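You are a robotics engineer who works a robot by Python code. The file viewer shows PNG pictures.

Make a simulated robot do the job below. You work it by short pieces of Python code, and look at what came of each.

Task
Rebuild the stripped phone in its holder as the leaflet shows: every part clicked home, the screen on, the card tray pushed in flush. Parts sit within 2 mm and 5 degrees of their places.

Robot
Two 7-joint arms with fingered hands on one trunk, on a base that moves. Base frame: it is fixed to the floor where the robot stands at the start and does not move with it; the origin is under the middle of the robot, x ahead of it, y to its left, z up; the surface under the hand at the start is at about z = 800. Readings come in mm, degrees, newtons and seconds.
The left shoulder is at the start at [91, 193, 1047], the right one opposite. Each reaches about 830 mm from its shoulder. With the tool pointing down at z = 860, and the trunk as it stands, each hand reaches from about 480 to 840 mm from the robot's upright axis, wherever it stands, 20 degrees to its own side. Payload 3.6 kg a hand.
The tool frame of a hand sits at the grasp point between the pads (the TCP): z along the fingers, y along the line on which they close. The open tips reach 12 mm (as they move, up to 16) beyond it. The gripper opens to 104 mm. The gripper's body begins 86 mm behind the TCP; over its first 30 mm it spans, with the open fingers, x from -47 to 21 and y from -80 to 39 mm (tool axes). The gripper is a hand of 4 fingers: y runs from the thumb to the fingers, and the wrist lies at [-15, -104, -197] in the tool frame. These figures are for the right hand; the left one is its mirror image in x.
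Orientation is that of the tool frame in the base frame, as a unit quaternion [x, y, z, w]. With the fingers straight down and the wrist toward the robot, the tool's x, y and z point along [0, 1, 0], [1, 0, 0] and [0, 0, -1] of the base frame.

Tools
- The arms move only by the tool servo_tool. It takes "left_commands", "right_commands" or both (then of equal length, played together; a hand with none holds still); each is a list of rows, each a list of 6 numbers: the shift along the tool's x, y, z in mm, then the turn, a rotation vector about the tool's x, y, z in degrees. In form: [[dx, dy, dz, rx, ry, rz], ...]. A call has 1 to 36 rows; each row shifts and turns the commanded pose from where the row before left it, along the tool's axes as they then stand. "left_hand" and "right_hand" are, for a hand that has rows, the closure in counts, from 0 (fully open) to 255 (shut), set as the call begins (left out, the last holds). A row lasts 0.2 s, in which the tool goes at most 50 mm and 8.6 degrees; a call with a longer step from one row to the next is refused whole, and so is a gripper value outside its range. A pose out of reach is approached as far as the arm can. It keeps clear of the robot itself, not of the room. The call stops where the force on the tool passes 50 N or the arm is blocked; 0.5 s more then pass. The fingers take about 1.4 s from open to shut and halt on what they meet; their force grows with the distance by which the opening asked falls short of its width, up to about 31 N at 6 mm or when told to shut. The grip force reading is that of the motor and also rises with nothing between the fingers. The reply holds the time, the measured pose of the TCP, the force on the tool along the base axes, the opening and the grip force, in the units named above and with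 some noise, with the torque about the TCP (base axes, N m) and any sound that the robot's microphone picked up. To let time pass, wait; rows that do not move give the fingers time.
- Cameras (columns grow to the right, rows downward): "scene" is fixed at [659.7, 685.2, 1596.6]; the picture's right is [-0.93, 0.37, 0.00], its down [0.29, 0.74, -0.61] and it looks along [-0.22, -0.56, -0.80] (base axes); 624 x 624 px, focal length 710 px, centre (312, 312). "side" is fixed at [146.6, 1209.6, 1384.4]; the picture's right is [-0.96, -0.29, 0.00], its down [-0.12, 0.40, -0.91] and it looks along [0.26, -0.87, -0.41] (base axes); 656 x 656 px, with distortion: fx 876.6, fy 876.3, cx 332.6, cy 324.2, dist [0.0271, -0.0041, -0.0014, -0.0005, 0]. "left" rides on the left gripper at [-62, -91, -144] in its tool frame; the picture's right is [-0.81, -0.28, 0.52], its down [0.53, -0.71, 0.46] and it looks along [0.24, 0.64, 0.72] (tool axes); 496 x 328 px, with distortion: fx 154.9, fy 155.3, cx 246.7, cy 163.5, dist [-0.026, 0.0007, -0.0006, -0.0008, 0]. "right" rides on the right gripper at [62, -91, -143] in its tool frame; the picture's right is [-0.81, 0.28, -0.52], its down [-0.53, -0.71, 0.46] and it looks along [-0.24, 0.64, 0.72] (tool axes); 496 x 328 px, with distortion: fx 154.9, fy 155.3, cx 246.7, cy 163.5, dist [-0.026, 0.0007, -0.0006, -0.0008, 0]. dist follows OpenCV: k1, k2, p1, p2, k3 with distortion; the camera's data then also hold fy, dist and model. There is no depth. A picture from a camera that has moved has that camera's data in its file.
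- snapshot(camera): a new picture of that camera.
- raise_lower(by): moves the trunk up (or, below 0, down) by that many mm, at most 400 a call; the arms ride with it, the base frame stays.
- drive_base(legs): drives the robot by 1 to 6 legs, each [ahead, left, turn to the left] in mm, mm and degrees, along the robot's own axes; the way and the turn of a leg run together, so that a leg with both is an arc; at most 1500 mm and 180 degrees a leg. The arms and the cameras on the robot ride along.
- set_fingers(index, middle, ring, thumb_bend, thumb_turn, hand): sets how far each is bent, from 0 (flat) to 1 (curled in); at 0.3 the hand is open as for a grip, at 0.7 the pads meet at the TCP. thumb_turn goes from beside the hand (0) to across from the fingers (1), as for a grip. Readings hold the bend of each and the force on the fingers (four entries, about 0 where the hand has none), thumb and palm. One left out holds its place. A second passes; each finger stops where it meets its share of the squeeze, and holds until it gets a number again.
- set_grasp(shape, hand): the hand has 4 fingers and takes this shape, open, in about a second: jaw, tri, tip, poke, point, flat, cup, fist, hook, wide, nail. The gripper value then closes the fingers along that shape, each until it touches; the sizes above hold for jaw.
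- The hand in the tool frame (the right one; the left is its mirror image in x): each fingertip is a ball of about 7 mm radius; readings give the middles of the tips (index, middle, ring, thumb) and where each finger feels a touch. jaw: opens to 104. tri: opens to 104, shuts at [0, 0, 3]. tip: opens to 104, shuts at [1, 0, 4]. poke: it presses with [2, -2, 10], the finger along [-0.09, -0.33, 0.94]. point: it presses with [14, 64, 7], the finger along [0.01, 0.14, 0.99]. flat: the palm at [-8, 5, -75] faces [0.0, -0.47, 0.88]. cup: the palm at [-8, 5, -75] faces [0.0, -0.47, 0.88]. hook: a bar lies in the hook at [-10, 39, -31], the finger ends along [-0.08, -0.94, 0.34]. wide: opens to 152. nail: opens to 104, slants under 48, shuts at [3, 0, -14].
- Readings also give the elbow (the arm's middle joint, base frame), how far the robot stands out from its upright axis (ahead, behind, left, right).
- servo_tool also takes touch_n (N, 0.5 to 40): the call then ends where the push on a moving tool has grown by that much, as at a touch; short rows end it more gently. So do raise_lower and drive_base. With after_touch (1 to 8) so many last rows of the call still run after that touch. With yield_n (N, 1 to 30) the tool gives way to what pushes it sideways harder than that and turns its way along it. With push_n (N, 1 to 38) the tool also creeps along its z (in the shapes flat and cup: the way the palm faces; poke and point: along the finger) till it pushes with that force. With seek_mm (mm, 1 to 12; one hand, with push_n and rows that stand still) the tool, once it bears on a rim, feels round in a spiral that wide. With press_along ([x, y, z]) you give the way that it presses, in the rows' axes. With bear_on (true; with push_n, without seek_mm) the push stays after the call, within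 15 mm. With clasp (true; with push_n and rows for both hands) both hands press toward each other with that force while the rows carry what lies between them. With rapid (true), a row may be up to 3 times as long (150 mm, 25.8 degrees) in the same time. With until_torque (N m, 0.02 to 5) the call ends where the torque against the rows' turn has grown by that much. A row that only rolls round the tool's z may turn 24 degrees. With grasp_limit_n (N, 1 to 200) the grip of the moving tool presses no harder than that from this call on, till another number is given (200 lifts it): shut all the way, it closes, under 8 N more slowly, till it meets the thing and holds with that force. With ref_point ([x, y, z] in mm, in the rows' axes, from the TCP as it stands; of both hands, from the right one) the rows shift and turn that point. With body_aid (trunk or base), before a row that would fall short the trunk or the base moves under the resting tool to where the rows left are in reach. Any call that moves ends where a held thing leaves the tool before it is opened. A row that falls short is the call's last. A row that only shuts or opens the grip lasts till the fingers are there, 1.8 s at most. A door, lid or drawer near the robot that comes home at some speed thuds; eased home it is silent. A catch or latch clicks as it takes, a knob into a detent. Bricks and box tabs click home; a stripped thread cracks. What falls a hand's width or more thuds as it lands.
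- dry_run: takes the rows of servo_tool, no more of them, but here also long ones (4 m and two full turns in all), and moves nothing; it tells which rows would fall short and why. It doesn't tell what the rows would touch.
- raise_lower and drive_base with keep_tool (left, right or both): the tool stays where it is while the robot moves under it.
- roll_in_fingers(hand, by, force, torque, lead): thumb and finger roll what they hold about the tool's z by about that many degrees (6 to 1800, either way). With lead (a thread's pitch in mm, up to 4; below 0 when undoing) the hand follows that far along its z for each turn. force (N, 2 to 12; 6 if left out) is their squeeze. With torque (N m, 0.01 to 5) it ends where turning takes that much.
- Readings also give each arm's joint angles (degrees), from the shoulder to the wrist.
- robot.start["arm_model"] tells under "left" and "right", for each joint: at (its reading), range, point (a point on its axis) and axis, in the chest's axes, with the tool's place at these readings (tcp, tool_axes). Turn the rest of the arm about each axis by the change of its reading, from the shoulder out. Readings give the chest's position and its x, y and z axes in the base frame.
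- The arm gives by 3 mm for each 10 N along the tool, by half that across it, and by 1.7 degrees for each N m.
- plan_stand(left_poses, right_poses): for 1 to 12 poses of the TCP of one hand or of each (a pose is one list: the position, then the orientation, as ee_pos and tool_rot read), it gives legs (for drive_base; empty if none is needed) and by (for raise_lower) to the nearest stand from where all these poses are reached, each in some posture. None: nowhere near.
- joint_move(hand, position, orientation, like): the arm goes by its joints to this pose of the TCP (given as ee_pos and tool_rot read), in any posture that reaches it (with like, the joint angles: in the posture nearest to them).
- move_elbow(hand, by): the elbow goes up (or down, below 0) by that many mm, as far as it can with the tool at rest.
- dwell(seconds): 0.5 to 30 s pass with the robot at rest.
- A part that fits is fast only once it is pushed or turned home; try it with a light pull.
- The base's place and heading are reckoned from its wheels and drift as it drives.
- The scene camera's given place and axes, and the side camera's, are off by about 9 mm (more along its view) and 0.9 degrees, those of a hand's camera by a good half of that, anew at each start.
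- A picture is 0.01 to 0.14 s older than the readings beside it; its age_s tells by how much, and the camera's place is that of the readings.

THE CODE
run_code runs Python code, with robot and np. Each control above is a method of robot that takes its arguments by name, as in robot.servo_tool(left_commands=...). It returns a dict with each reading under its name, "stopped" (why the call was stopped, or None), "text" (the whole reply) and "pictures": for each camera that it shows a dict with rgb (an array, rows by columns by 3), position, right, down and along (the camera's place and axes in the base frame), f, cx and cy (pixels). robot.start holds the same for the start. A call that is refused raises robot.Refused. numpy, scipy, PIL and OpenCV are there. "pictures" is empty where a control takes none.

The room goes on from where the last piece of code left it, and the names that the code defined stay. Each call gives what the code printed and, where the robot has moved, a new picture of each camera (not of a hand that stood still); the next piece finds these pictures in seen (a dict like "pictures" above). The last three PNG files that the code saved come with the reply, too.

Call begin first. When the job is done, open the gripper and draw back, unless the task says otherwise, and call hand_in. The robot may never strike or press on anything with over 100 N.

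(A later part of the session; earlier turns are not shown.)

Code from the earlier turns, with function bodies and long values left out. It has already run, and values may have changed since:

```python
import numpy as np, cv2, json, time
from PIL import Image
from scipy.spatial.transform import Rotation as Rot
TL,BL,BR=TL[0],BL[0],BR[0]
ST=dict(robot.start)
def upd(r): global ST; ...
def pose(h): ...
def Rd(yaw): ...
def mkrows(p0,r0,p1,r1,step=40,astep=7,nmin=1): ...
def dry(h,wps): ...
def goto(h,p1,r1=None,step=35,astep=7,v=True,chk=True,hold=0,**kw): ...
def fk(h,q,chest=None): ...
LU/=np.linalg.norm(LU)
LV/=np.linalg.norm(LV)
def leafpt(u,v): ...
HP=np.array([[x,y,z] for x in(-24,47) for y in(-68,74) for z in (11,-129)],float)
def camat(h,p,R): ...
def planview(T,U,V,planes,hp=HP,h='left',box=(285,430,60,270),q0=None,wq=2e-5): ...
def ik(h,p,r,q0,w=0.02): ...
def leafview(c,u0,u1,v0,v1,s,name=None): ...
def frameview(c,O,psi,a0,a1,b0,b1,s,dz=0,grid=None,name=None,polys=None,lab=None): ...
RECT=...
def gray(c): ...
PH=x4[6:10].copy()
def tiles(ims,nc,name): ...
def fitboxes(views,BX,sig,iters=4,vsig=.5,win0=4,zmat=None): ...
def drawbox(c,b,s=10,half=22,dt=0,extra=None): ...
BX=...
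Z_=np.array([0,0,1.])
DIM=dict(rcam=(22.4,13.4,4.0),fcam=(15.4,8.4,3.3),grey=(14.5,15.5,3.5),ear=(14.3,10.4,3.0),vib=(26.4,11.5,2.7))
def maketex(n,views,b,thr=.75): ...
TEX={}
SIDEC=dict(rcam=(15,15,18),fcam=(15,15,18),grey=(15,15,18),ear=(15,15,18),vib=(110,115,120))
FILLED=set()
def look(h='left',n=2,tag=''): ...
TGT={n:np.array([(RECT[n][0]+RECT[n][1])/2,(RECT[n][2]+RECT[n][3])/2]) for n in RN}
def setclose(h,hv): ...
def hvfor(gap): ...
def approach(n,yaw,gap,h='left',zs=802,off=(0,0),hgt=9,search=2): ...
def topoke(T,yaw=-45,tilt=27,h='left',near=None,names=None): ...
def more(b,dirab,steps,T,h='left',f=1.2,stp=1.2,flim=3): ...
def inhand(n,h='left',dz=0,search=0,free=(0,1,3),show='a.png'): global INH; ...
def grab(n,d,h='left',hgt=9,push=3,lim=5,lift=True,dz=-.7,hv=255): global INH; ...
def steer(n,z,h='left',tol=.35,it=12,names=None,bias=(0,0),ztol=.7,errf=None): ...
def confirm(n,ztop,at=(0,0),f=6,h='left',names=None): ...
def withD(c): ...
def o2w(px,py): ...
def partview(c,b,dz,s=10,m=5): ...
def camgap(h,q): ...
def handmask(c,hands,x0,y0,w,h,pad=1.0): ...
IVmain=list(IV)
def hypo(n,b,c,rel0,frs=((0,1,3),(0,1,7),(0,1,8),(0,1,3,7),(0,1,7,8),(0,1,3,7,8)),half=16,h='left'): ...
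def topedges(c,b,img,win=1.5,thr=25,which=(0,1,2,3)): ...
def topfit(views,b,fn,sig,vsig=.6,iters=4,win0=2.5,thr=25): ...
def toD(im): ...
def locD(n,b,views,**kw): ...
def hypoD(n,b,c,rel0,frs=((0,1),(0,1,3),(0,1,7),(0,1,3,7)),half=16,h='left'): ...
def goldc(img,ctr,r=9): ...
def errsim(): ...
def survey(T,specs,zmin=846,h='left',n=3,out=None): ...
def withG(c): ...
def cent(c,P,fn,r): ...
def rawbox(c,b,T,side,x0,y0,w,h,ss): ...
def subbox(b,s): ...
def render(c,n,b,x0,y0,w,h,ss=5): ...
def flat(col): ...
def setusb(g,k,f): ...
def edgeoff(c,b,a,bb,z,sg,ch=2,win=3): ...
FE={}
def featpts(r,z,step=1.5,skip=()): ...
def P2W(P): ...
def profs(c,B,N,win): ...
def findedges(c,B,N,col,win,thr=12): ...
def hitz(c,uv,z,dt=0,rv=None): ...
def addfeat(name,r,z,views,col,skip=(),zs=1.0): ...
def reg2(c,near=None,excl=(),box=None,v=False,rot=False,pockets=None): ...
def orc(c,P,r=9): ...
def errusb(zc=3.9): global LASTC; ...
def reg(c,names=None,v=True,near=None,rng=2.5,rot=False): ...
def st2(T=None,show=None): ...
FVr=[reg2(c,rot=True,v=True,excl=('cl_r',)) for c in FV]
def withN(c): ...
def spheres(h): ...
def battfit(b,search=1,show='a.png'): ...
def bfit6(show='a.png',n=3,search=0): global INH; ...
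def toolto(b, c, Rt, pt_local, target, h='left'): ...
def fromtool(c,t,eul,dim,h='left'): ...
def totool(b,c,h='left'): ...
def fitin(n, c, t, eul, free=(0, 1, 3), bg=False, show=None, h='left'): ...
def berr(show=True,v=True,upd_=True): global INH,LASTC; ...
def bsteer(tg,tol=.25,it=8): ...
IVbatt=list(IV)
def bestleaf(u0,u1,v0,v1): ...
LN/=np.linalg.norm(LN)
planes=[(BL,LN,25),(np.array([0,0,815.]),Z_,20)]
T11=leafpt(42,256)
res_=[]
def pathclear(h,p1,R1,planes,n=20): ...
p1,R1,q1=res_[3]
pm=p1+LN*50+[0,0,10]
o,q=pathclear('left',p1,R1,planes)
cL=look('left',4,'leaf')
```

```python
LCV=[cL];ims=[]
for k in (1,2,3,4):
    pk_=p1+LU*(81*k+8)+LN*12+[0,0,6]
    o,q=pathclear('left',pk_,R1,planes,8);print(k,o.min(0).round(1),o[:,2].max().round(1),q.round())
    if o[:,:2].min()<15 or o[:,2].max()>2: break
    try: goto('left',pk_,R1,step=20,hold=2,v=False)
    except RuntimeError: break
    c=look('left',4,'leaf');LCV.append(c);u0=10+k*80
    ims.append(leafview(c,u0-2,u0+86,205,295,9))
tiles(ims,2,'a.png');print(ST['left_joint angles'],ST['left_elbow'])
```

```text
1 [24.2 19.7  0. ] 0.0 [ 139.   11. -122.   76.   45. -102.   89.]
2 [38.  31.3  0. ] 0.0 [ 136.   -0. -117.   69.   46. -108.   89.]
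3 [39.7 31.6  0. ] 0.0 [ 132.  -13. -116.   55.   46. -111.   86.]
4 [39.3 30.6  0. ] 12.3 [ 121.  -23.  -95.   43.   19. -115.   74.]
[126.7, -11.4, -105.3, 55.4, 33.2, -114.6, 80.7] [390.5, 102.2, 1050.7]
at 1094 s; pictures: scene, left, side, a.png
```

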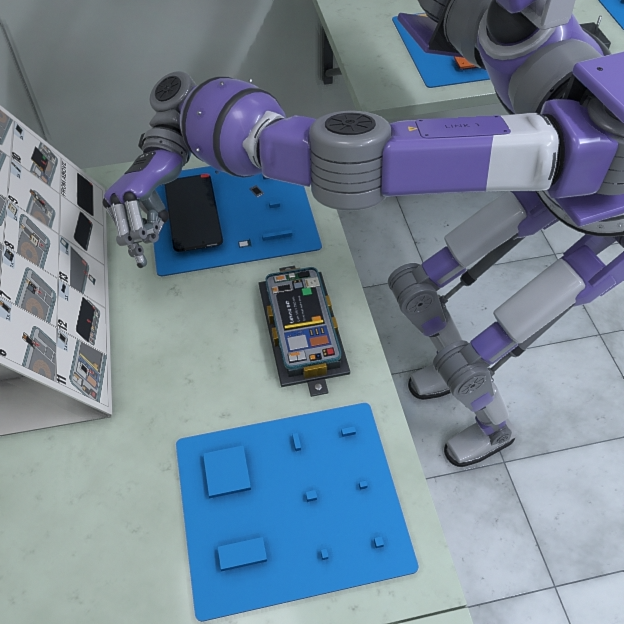

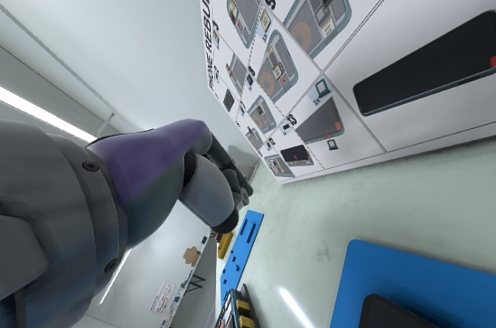

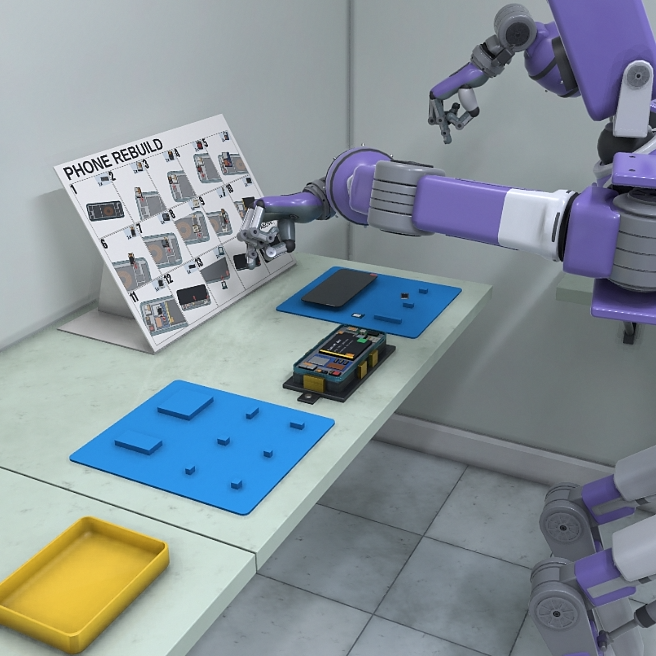

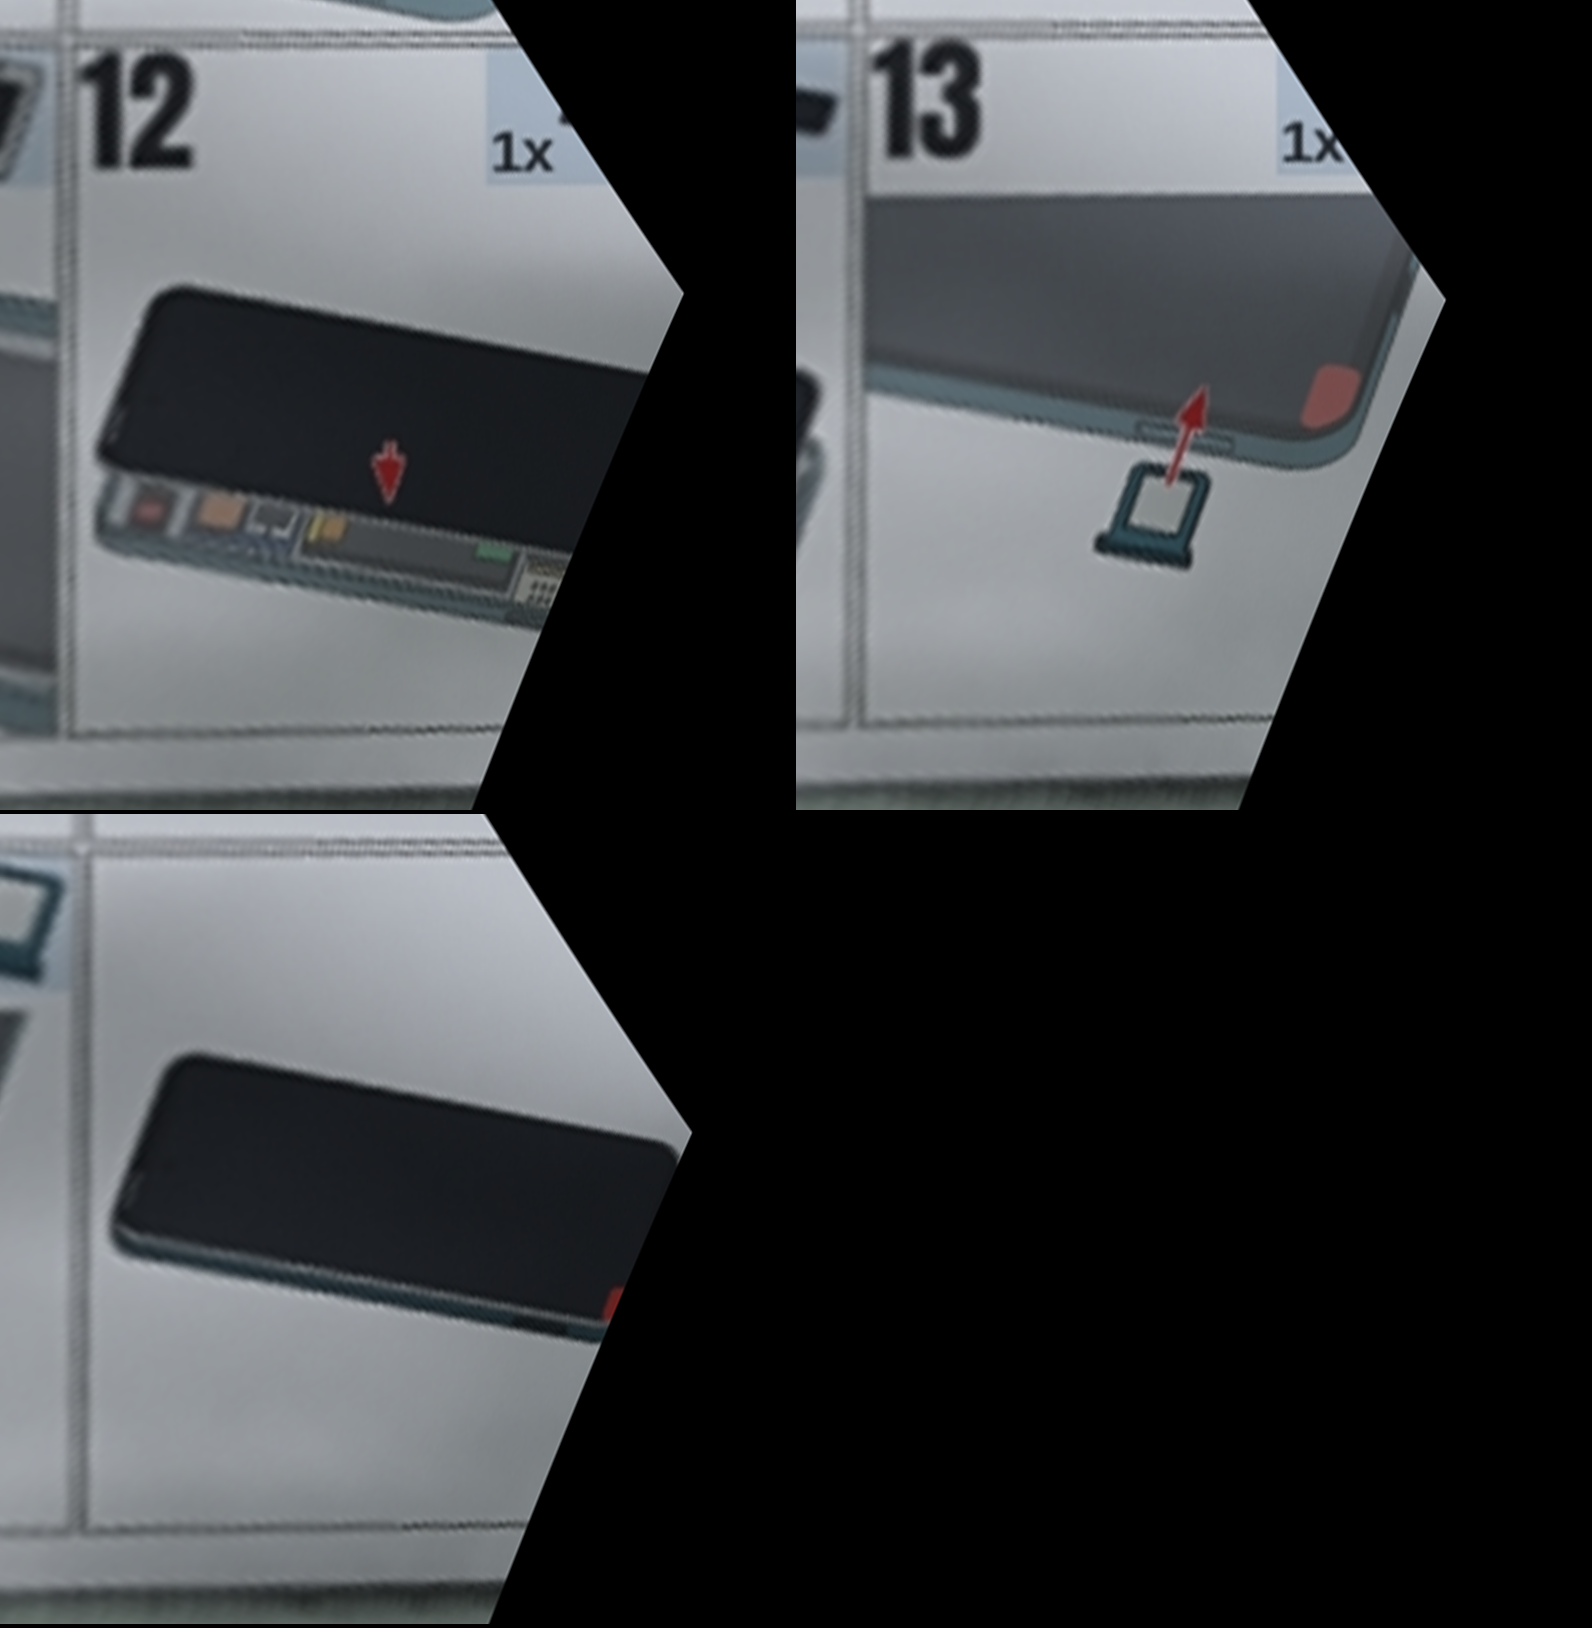

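```python
goto('left',[560,0,905],R1,v=False)
CV=survey([441.5,-137,803],[(60,(0,38),(385,160)),(100,(0,30),(385,160)),(20,(0,42),(385,160)),(-30,(0,42),(385,160)),(-75,(0,40),(385,160))],zmin=830)
tiles([frameview(c,[441.5,-137,803],12,-20,20,-20,20,12,grid=5) for c in CV],3,'a.png')
```

```text
60 (0, 38) [377. -42. 855.] [ 10. -54. 124.] 138 95.0 [ 145.  -18. -117.   78.  122. -115.  131.]
100 (0, 30) [ 327. -110.  852.] [ 26. -43. 137.] 150 95.0 [ 139.  -18. -112.   73.  139. -108.  173.]
20 X left hand would fall short: row 3, 4, 5, 6, 7, 8 (row 3: the arm would meet the robot's body; short by 9.0 mm and 5.0 degrees; another posture of the arm reache
-30 X left hand would fall short: row 2, 3, 4, 5, 6, 7, 8, 9, 10, 11, 12, 13, 14, 15, 16 (row 2: the arm would meet the robot's body; short by 7.0 mm and 4.0 degrees;
-75 X left hand would fall short: row 2, 3, 4, 5, 6, 7, 8, 9, 10, 11, 12, 13, 14, 15, 16, 17, 18, 19, 20, 21, 22, 23, 24, 25, 26 (row 2: the arm would meet the robot'
at 1099 s; pictures: scene, left, side, a.png
```

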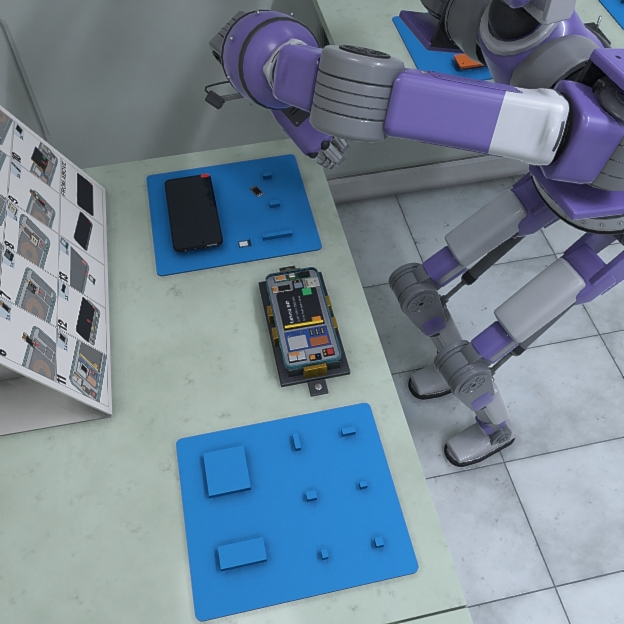

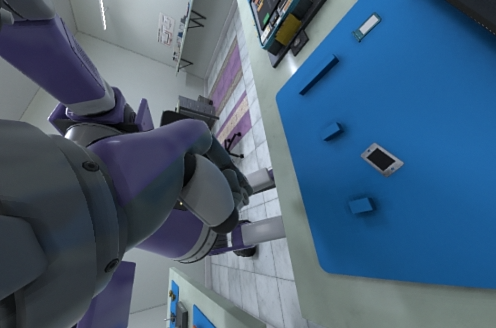

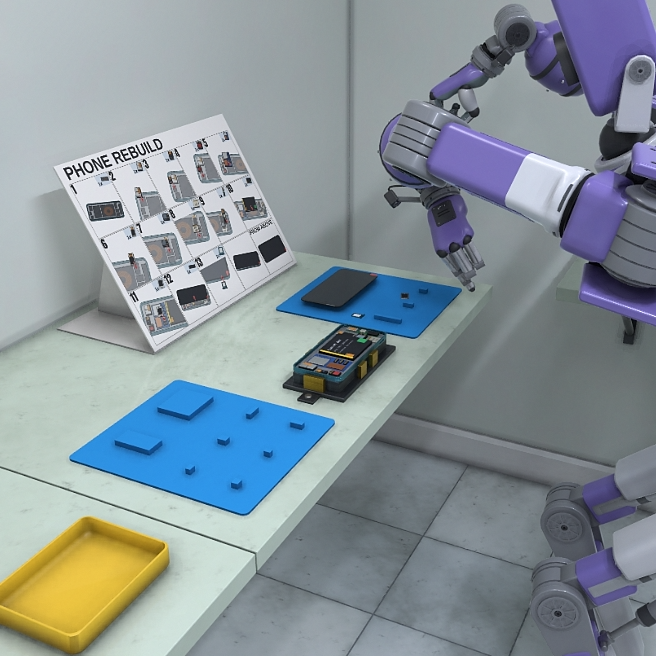

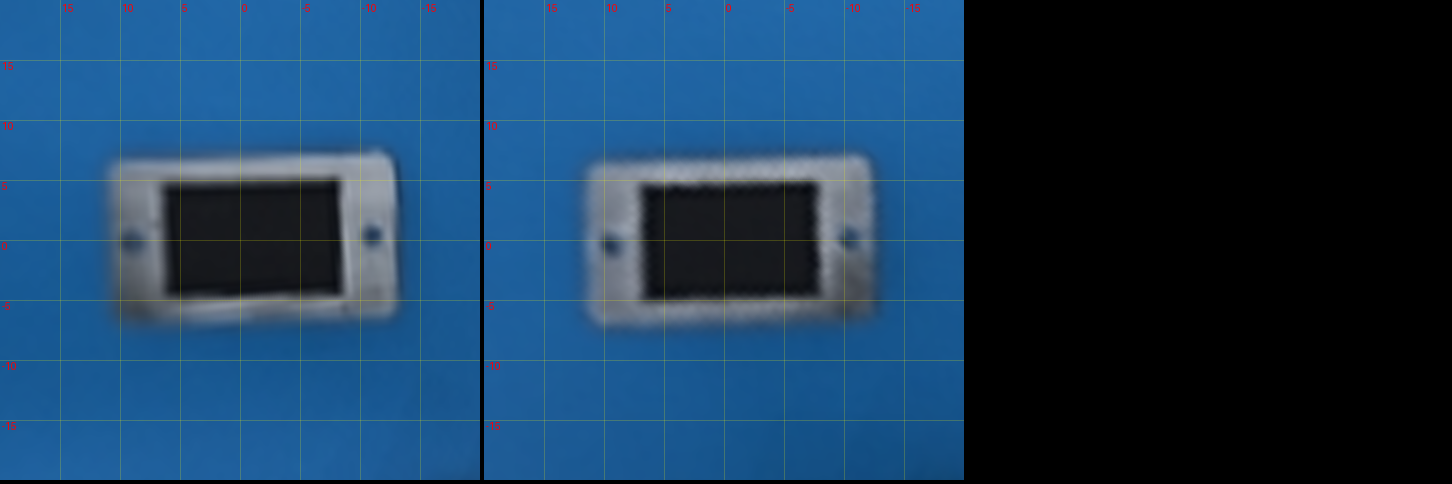

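```python
goto('left',[400,-60,880],Rd(70)*Rot.from_euler('y',25,degrees=True),v=False)
goto('left',[520,-60,890],Rd(30)*Rot.from_euler('y',25,degrees=True),v=False);print(ST['left_joint angles'])
survey([441.5,-137,803],[(20,(0,42),(385,160)),(-20,(0,42),(385,160)),(-60,(0,40),(385,160))],zmin=836,out=CV)
tiles([frameview(c,[441.5,-137,803],12,-20,20,-20,20,12,grid=5) for c in CV],3,'a.png')
```

```text
[140.6, -12.2, -104.0, 70.4, 80.0, -112.0, 96.8]
20 (0, 42) [454. -27. 862.] [-26. -57. 124.] 138 95.0 [ 142.  -14. -112.   86.   86. -115.   97.]
-20 (0, 42) [522. -61. 862.] [-58. -25. 119.] 138 95.0 [ 133.   -4. -102.   97.   50. -105.   63.]
-60 (0, 40) [ 553. -129.  862.] [-57.  19. 125.] 141 95.0 [ 131.    4. -100.  102.   40.  -73.   37.]
at 1107 s; pictures: scene, left, side, a.png
```

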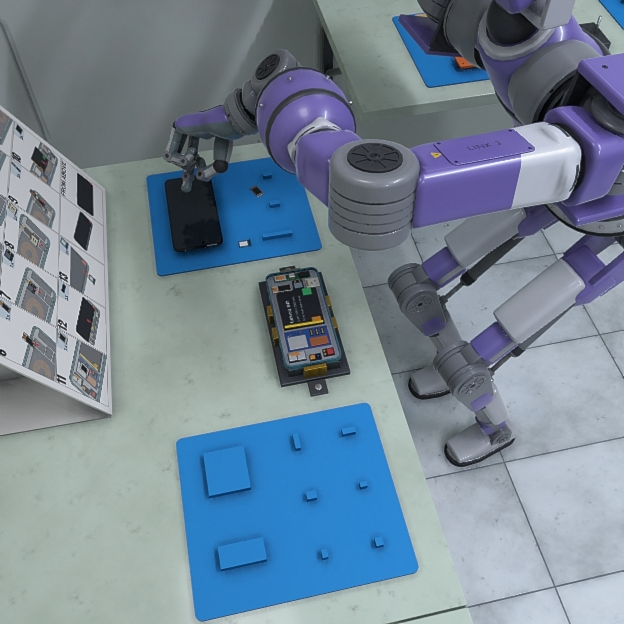

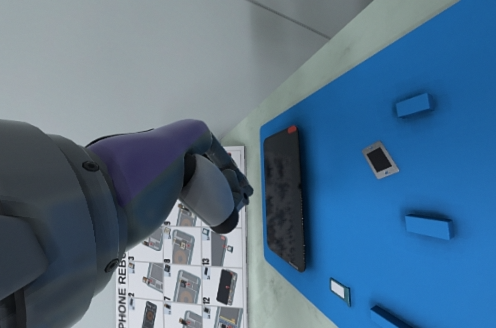

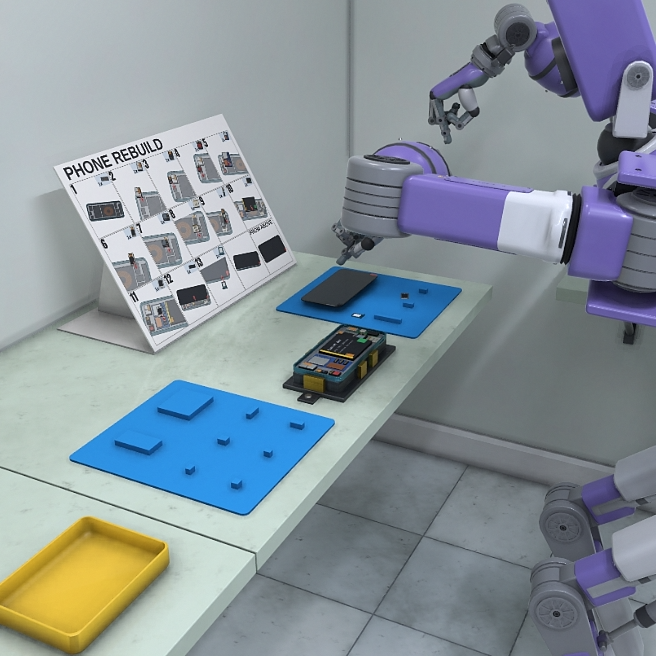

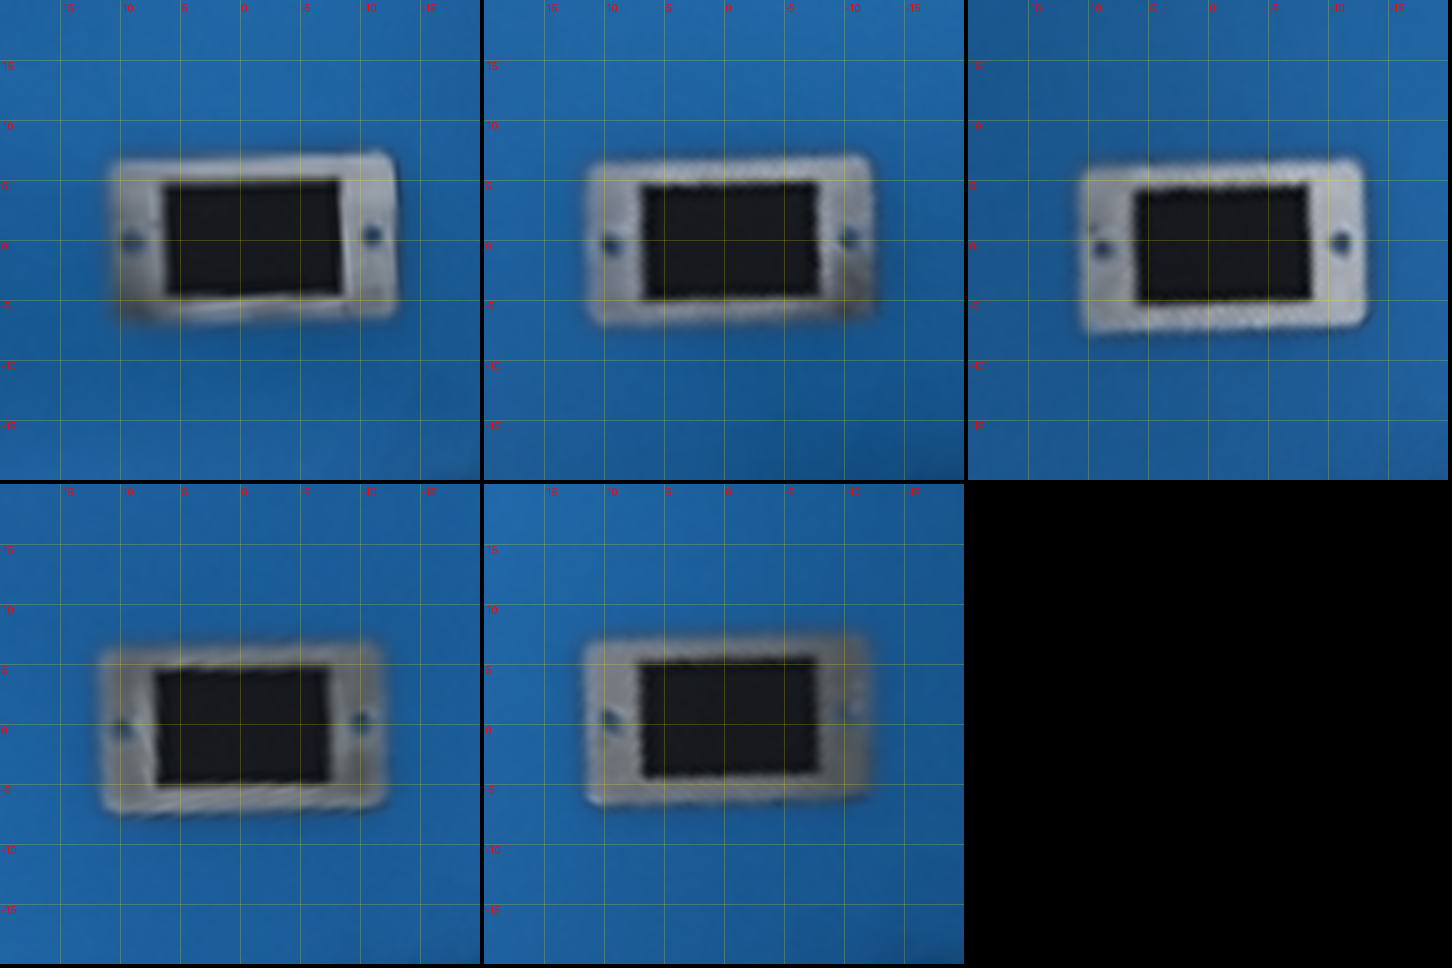

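```python
b0=np.array([441.6,-137.6,802,-76.5,14.8,9.8,1.1,0,0])
bk,CVr=topfit(CV,b0,lambda c:-gray(c) if False else -c['rgbf'].mean(2),[2,2,0,3,1,1,1.0,0,0],thr=25)
b1=bk.copy();b1[4:7]=[23.8,13.8,1.0]
Bc,dts=fitboxes(CVr,{'c':b1},{'c':[1,1,.5,1,1,1,.7,0,0]},vsig=.15,win0=2);print(Bc,dts.round(1))
bc=bk.copy();bc[4:6]=Bc['c'][4:6]
print(TGT,RECT.keys(),SIDEC)
tiles([frameview(c,PH[:3],PH[3],-32,4,26,58,14,dz=1.3,grid=2) for c in (IVmain[:2]+FVr[:2]+IVbatt[:2])],3,'a.png')
```

```text
topfit [ 441.67 -137.51  802.    -76.32   14.76    9.78    0.75    0.      0.  ] med 0.04 n 214 
 [[-0.2, 0.3, 0.1], [0.2, -0.1, 0.0], [0.2, 0.5, 0.2], [0.1, -0.3, 0.1], [-0.5, -0.3, -0.2]]
med res 0.06 n 272
{'c': array([ 441.69, -137.5 ,  802.03,  -76.34,   24.01,   14.02,    0.69,    0.  ,    0.  ])} [[-0.  0. -0.]
 [ 0.  0. -0.]
 [ 0. -0. -0.]
 [ 0. -0.  0.]
 [-0.  0.  0.]]
{'rcam': array([19.5 , 75.81]), 'fcam': array([-3.99, 81.38]), 'ear': array([-22.46,  77.34]), 'main': array([ 0.01, 49.85]), 'batt': array([-0., -0.]), 'vib': array([ 18.47, -39.98]), 'grey': array([ -5.47, -41.88]), 'sim': array([-26.1 , -41.89]), 'usb': array([ -0.01, -58.31])} dict_keys(['rcam', 'fcam', 'ear', 'main', 'batt', 'vib', 'grey', 'sim', 'usb']) {'rcam': (15, 15, 18), 'fcam': (15, 15, 18), 'grey': (15, 15, 18), 'ear': (15, 15, 18), 'vib': (110, 115, 120), 'main': (35, 50, 100), 'sim': (30, 45, 60), 'simD': (np.float32(100.0), np.float32(100.0), np.float32(100.0)), 'usb': (15, 45, 35), 'batt': (14, 15, 18)}
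at 1107 s; pictures: a.png
```

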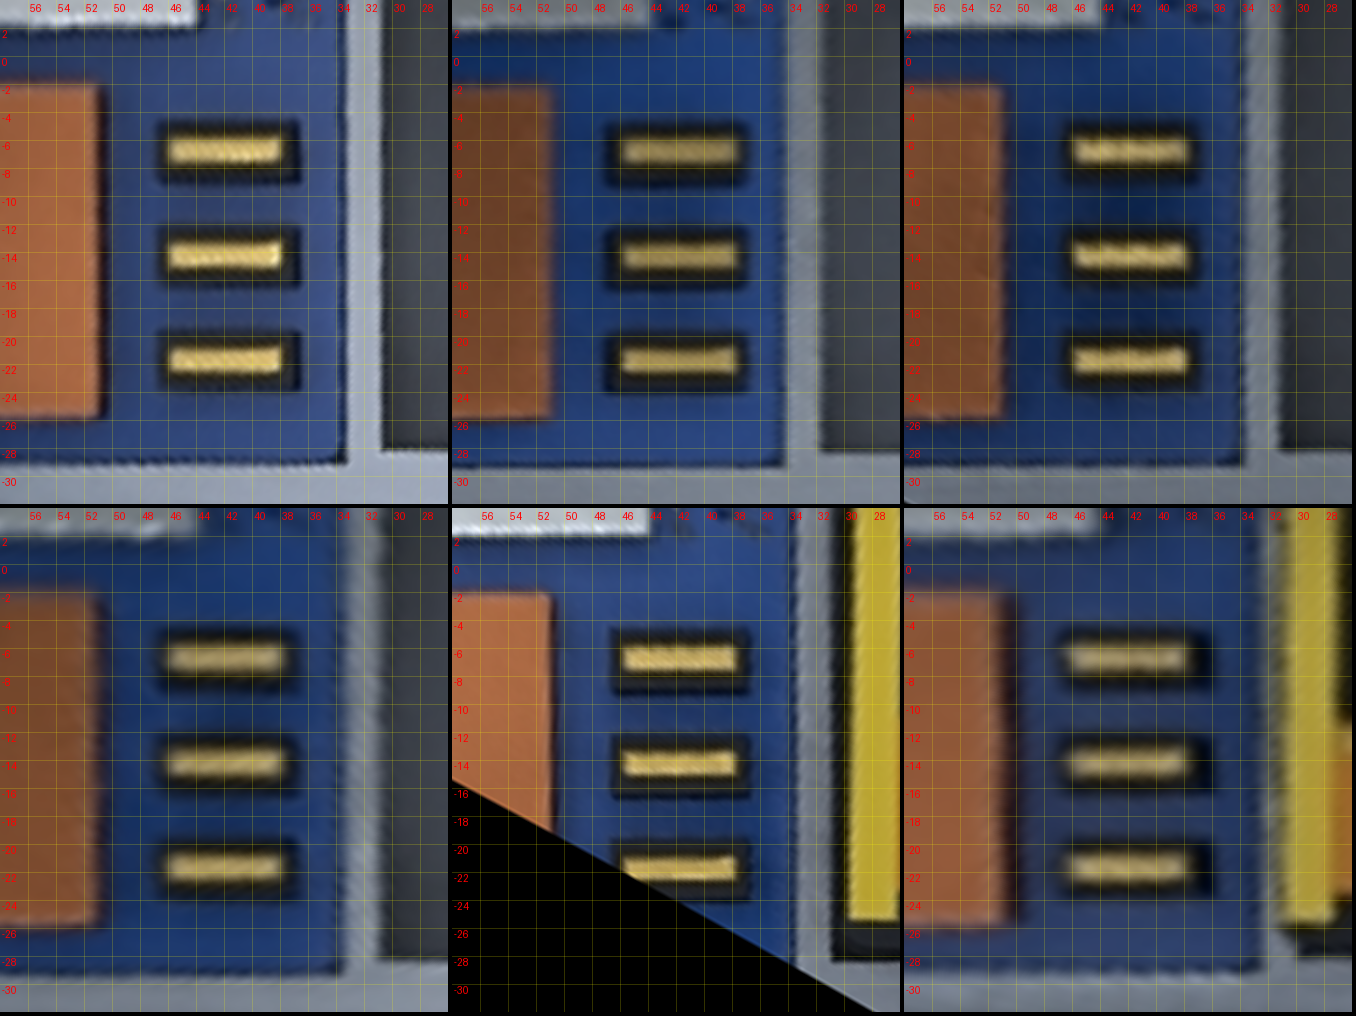

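```python
bc=np.array([441.68,-137.5,802,-76.33,24,14,.75,0,0]);BX['cover']=bc;DIM['cover']=(24.,14.,.75);SIDEC['cover']=(90,92,98)
TEX['cover']=maketex('cover',CVr,bc)
TGT['cover']=np.array([-14.2,41.9]);FILLED.add('cover');RECT['cover']=np.array([-26.2,-2.2,34.9,48.9])
print(RECT['batt'],FE['m_or'],FE['e_rd'])
addfeat('b_gr',[-21,-8.6,-31,-19],3.3,IVbatt,(0,1,.4))
goto('left',[520,-90,885],Rd(0),v=False)
print(dry('left',[441.7,-137.5,808],Rd(13.7)) if False else robot.dry_run(left_commands=mkrows(*pose('left'),np.array([441.7,-137.5,808]),Rd(13.7),35,7))['text'])
```

```text
cover [1.5 1.4 1.5 1.5 1.4]
[np.float64(-28.173831891446948), np.float64(28.173831890342857), np.float64(-31.115916612944947), np.float64(31.115916612906148)] (array([-25.92,  -2.  ,  50.74,  63.86]), np.float64(1.3831257425748524), array([-0.71,  0.  ,  0.71]), ()) (array([-28.44, -20.84,  73.26,  81.36]), np.float64(2.2686498803999657), array([-1.,  0.,  0.]), ())
b_gr [-21.    -8.22 -31.84 -19.  ] 0.66 med 0.07 20
every row is in reach
left fingertips at the last pose, as now bent (base frame): [[445.0, -140.0, 804.0], [438.0, -129.0, 854.0], [431.0, -115.0, 863.0], [442.0, -144.0, 848.0]]
at 1109 s; pictures: scene, left, side
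```

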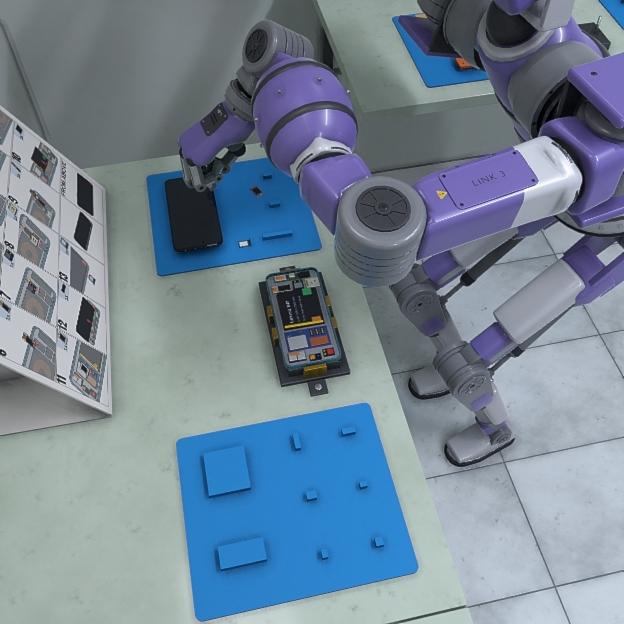

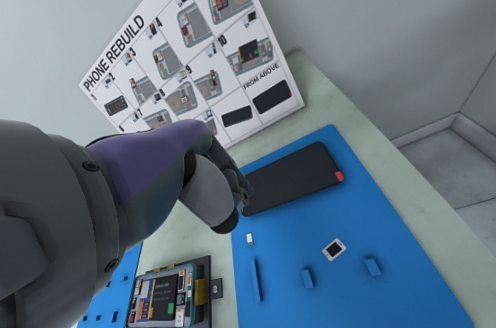

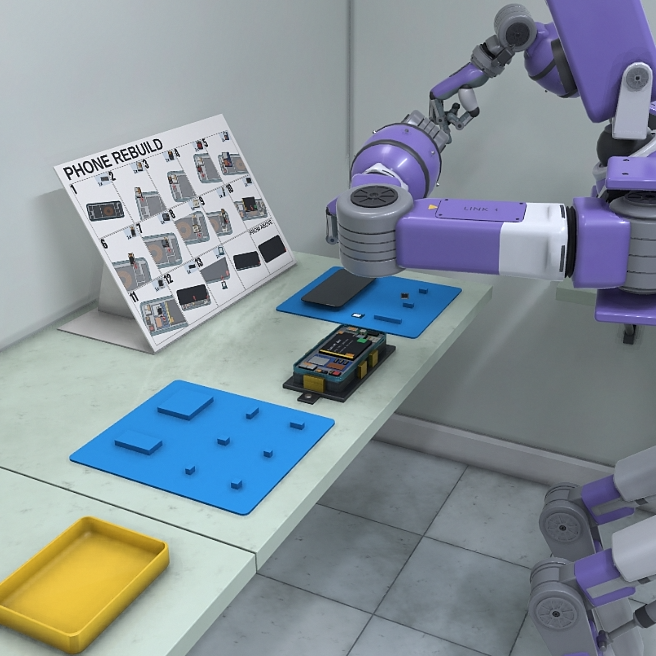

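```python
del FE['b_gr']
addfeat('b_gr',[-21,-8.6,-31,-19],3.3,IVbatt,(0,-1,-.4))
upd(robot.set_grasp(shape='nail',hand='left'));setclose('left',hvfor(24));print(ST['left_fingertips'],ST['left_width'])
tiles([frameview(c,[441.7,-137.5,802],13.7,-60,50,-55,55,6,dz=dz,grid=10) for c,dz in ((CVr[2],0),(CVr[2],8),(CVr[4],8))],3,'a.png')
```

```text
b_gr [-20.51  -8.56 -31.06 -19.72] 4.39 med 0.06 83
[[-3.4, 15.6, -13.4], [9.1, -3.8, -46.4], [25.1, -7.4, -55.2], [-2.3, -16.7, -14.4]] 17.4
at 1113 s; pictures: scene, left, side, a.png
```

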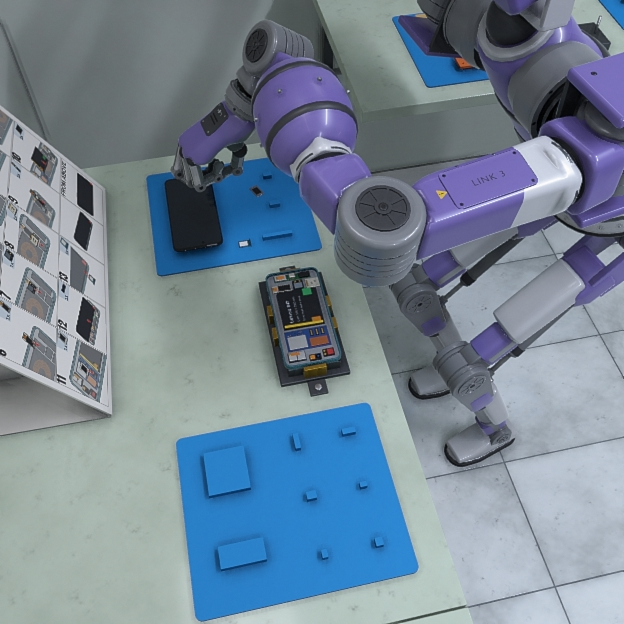

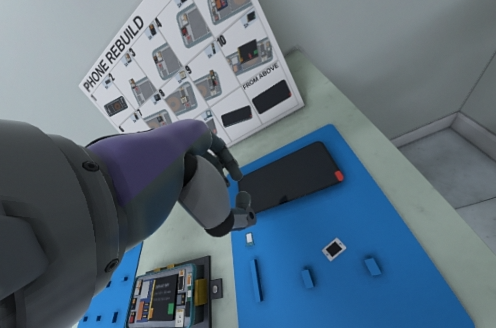

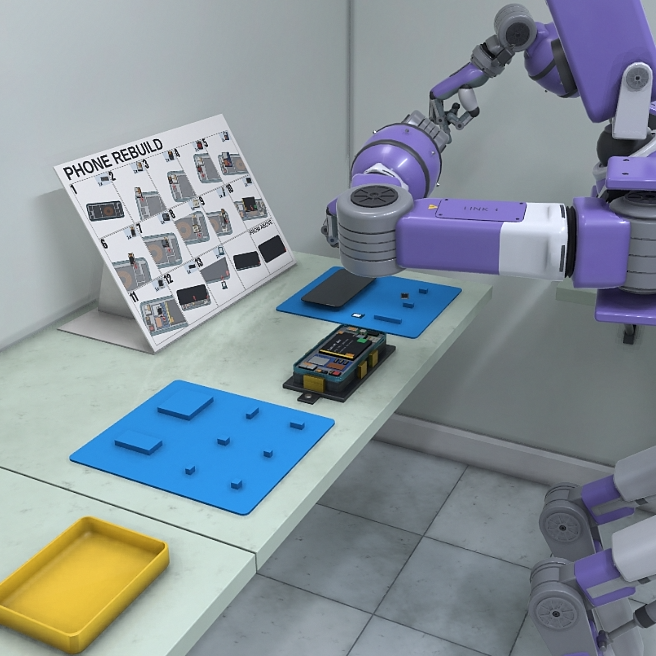

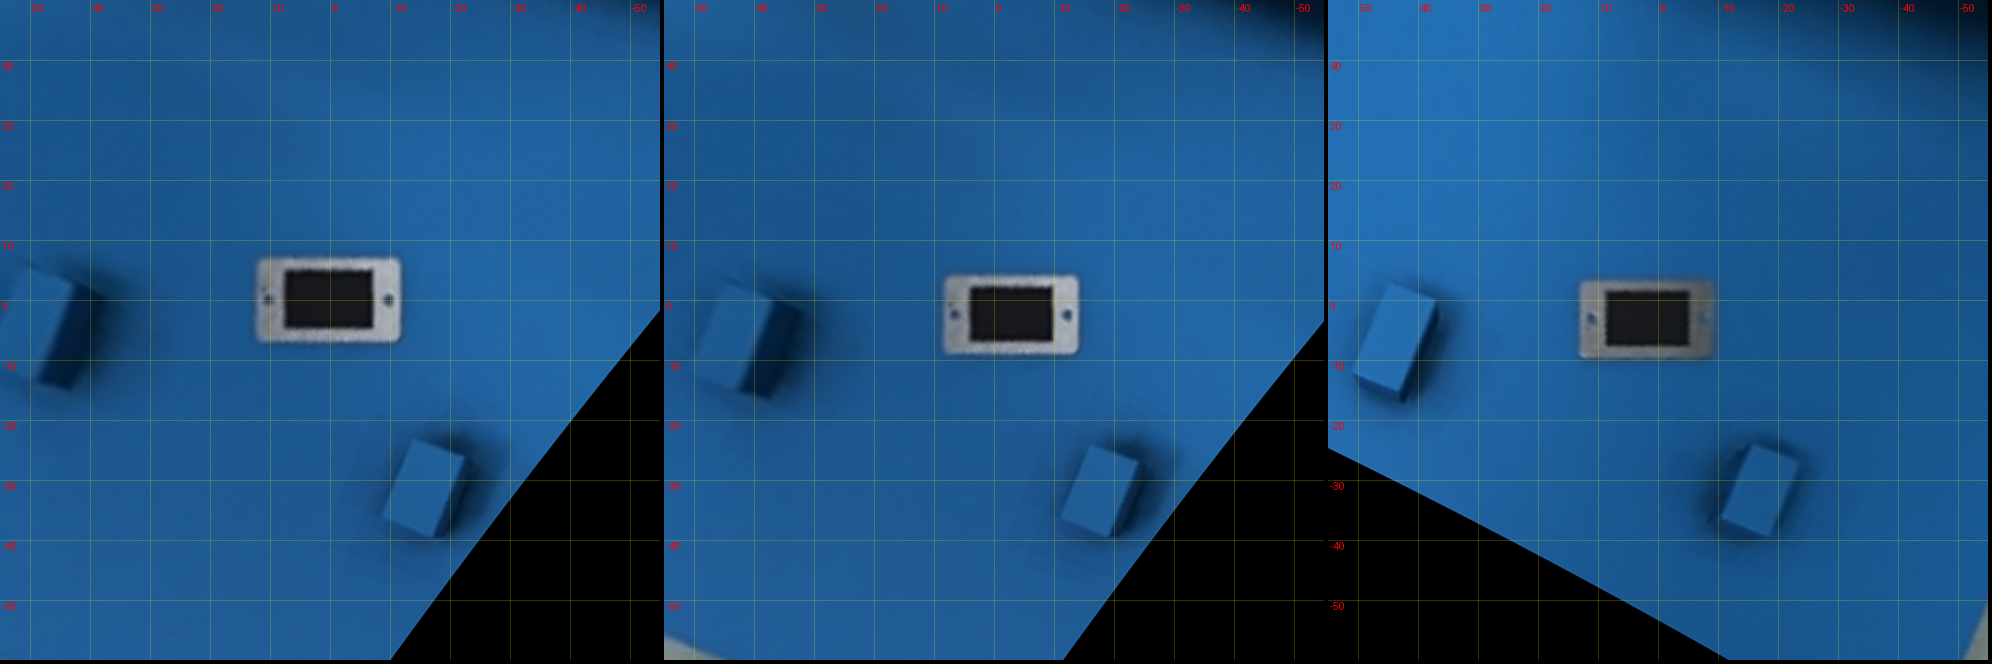

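```python
del FE['b_gr']
b,d=approach('cover',13.7,23)
print(ST['left_joint angles'])
```

```text
cover -> [ 441.64 -138.64  802.    -78.95] [0. 0.] rms [9.8]
moved since survey [-0.04 -1.14] -2.6 hand off by [-0.64 -0.87 -1.23] idx [ -2.5  14.6 -13.5] th [ -1.9 -15.5 -14.7] ff [0.0, 0.1, 0.0, 0.0, 0.1, 0.0]
[123.0, -4.9, -96.4, 102.8, 54.6, -103.6, 119.5]
at 1117 s; pictures: scene, left, side, a.png
```

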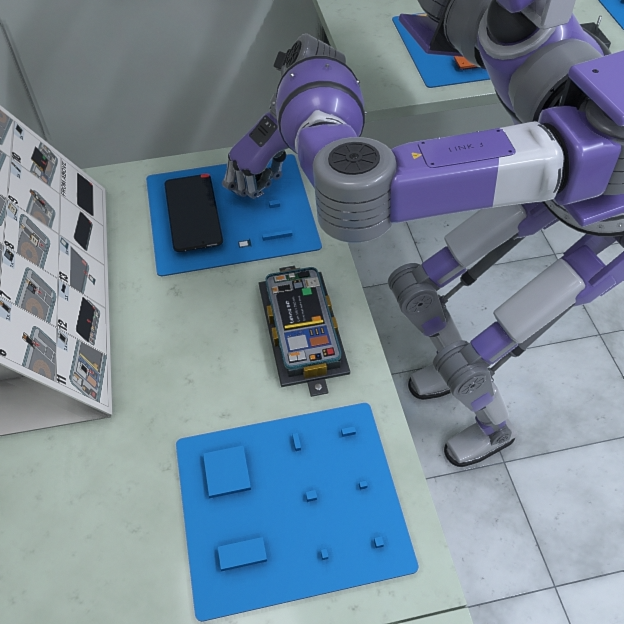

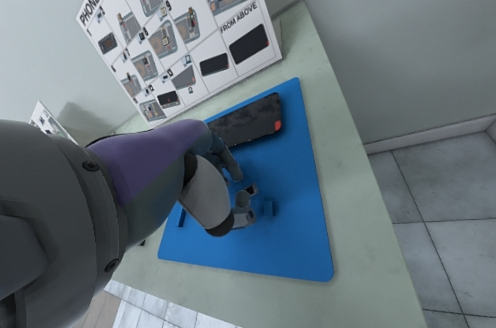

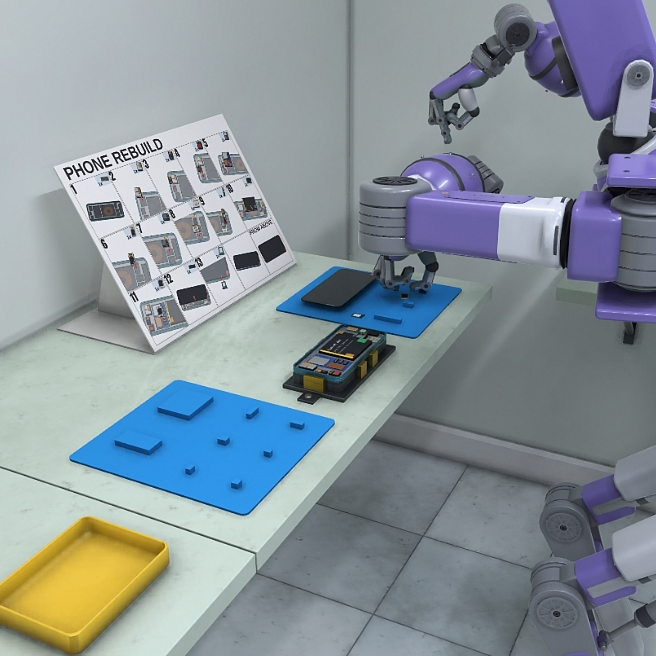

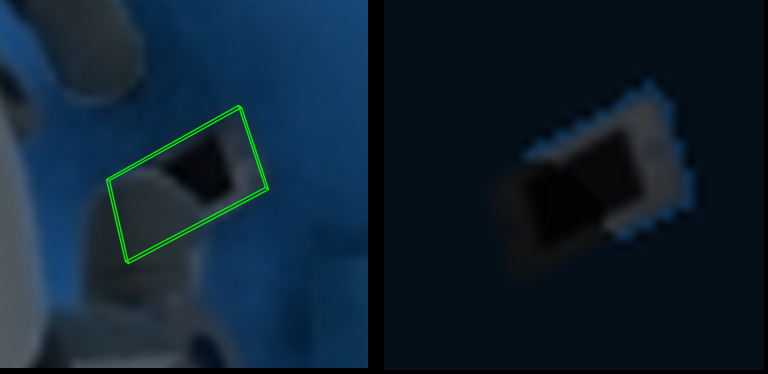

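```python
b,c=grab('cover',np.array([-.4,-.5,-1.2]),dz=-.5)
cc=dict(c);cc['rgb']=np.clip(c['rgbf']*2.0,0,255).astype(np.uint8)
tiles([drawbox(cc,b,14,24),drawbox(cc,b*[1,1,1,1,1e-3,1e-3,1e-3,1,1],14,24)],2,'b.png')
```

```text
t=1120.1 pos=[441.4, -134.6, 795.6] F=[0.1, 0.3, 3.0] w=15.7 gf=0.1 meanF=[0.02, 0.24, 1.7] | left_touch: [[-6.3, 16.9, -6.0], None, None, None]
idx [ -2.5  14.6 -13.5] th [ -1.9 -15.5 -14.7] ff [2.9, 0.0, 0.1, 0.1, 0.0, 0.0]
cover -> [ 441.03 -138.09  802.    -77.19] [0. 0.] rms [7.6]
part in tool [-2.84 -1.29 -6.74]
t=1121.7 pos=[441.0, -134.8, 795.4] F=[-0.1, 0.9, 0.3] w=3.5 gf=5.1 meanF=[0.52, 0.38, 1.49] STOP: stopped in row 4 (left hand): the held thing left the tool; the commanded pose is now the measured one | left_touch: [[-5.7, 5.8, -8.8], None, None, None]
idx [ -4.    6.4 -15.1] th [ -2.4  -7.6 -16.7] ff [1.0, 0.1, 0.0, 0.0, 0.2, 0.0]
cover -> [ 441.18 -139.62  802.    -82.85] [0. 0.] rms [8.2]
part in tool [-4.14 -1.01 -7.6 ]
t=1122.6 pos=[441.7, -134.5, 798.5] F=[0.1, -0.5, -1.6] w=0.0 gf=4.4 STOP: stopped in row 2 (left hand): the held thing left the tool; the commanded pose is now the measured one
idx [ -4.4   5.4 -14.5] th [ -3.2  -7.2 -16.3] ff [0.1, 0.0, 0.0, 0.0, 0.0, 0.0]
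cover -> [ 439.86 -140.03  804.82  -78.22] [ 0.   -0.02] rms [9.4]
in hand [-4.78 -3.17 -7.07] yaw rel -92.0 tips mid [ -3.8  -0.9 -15.4]
at 1123 s; pictures: scene, left, side, a.png, b.png
```

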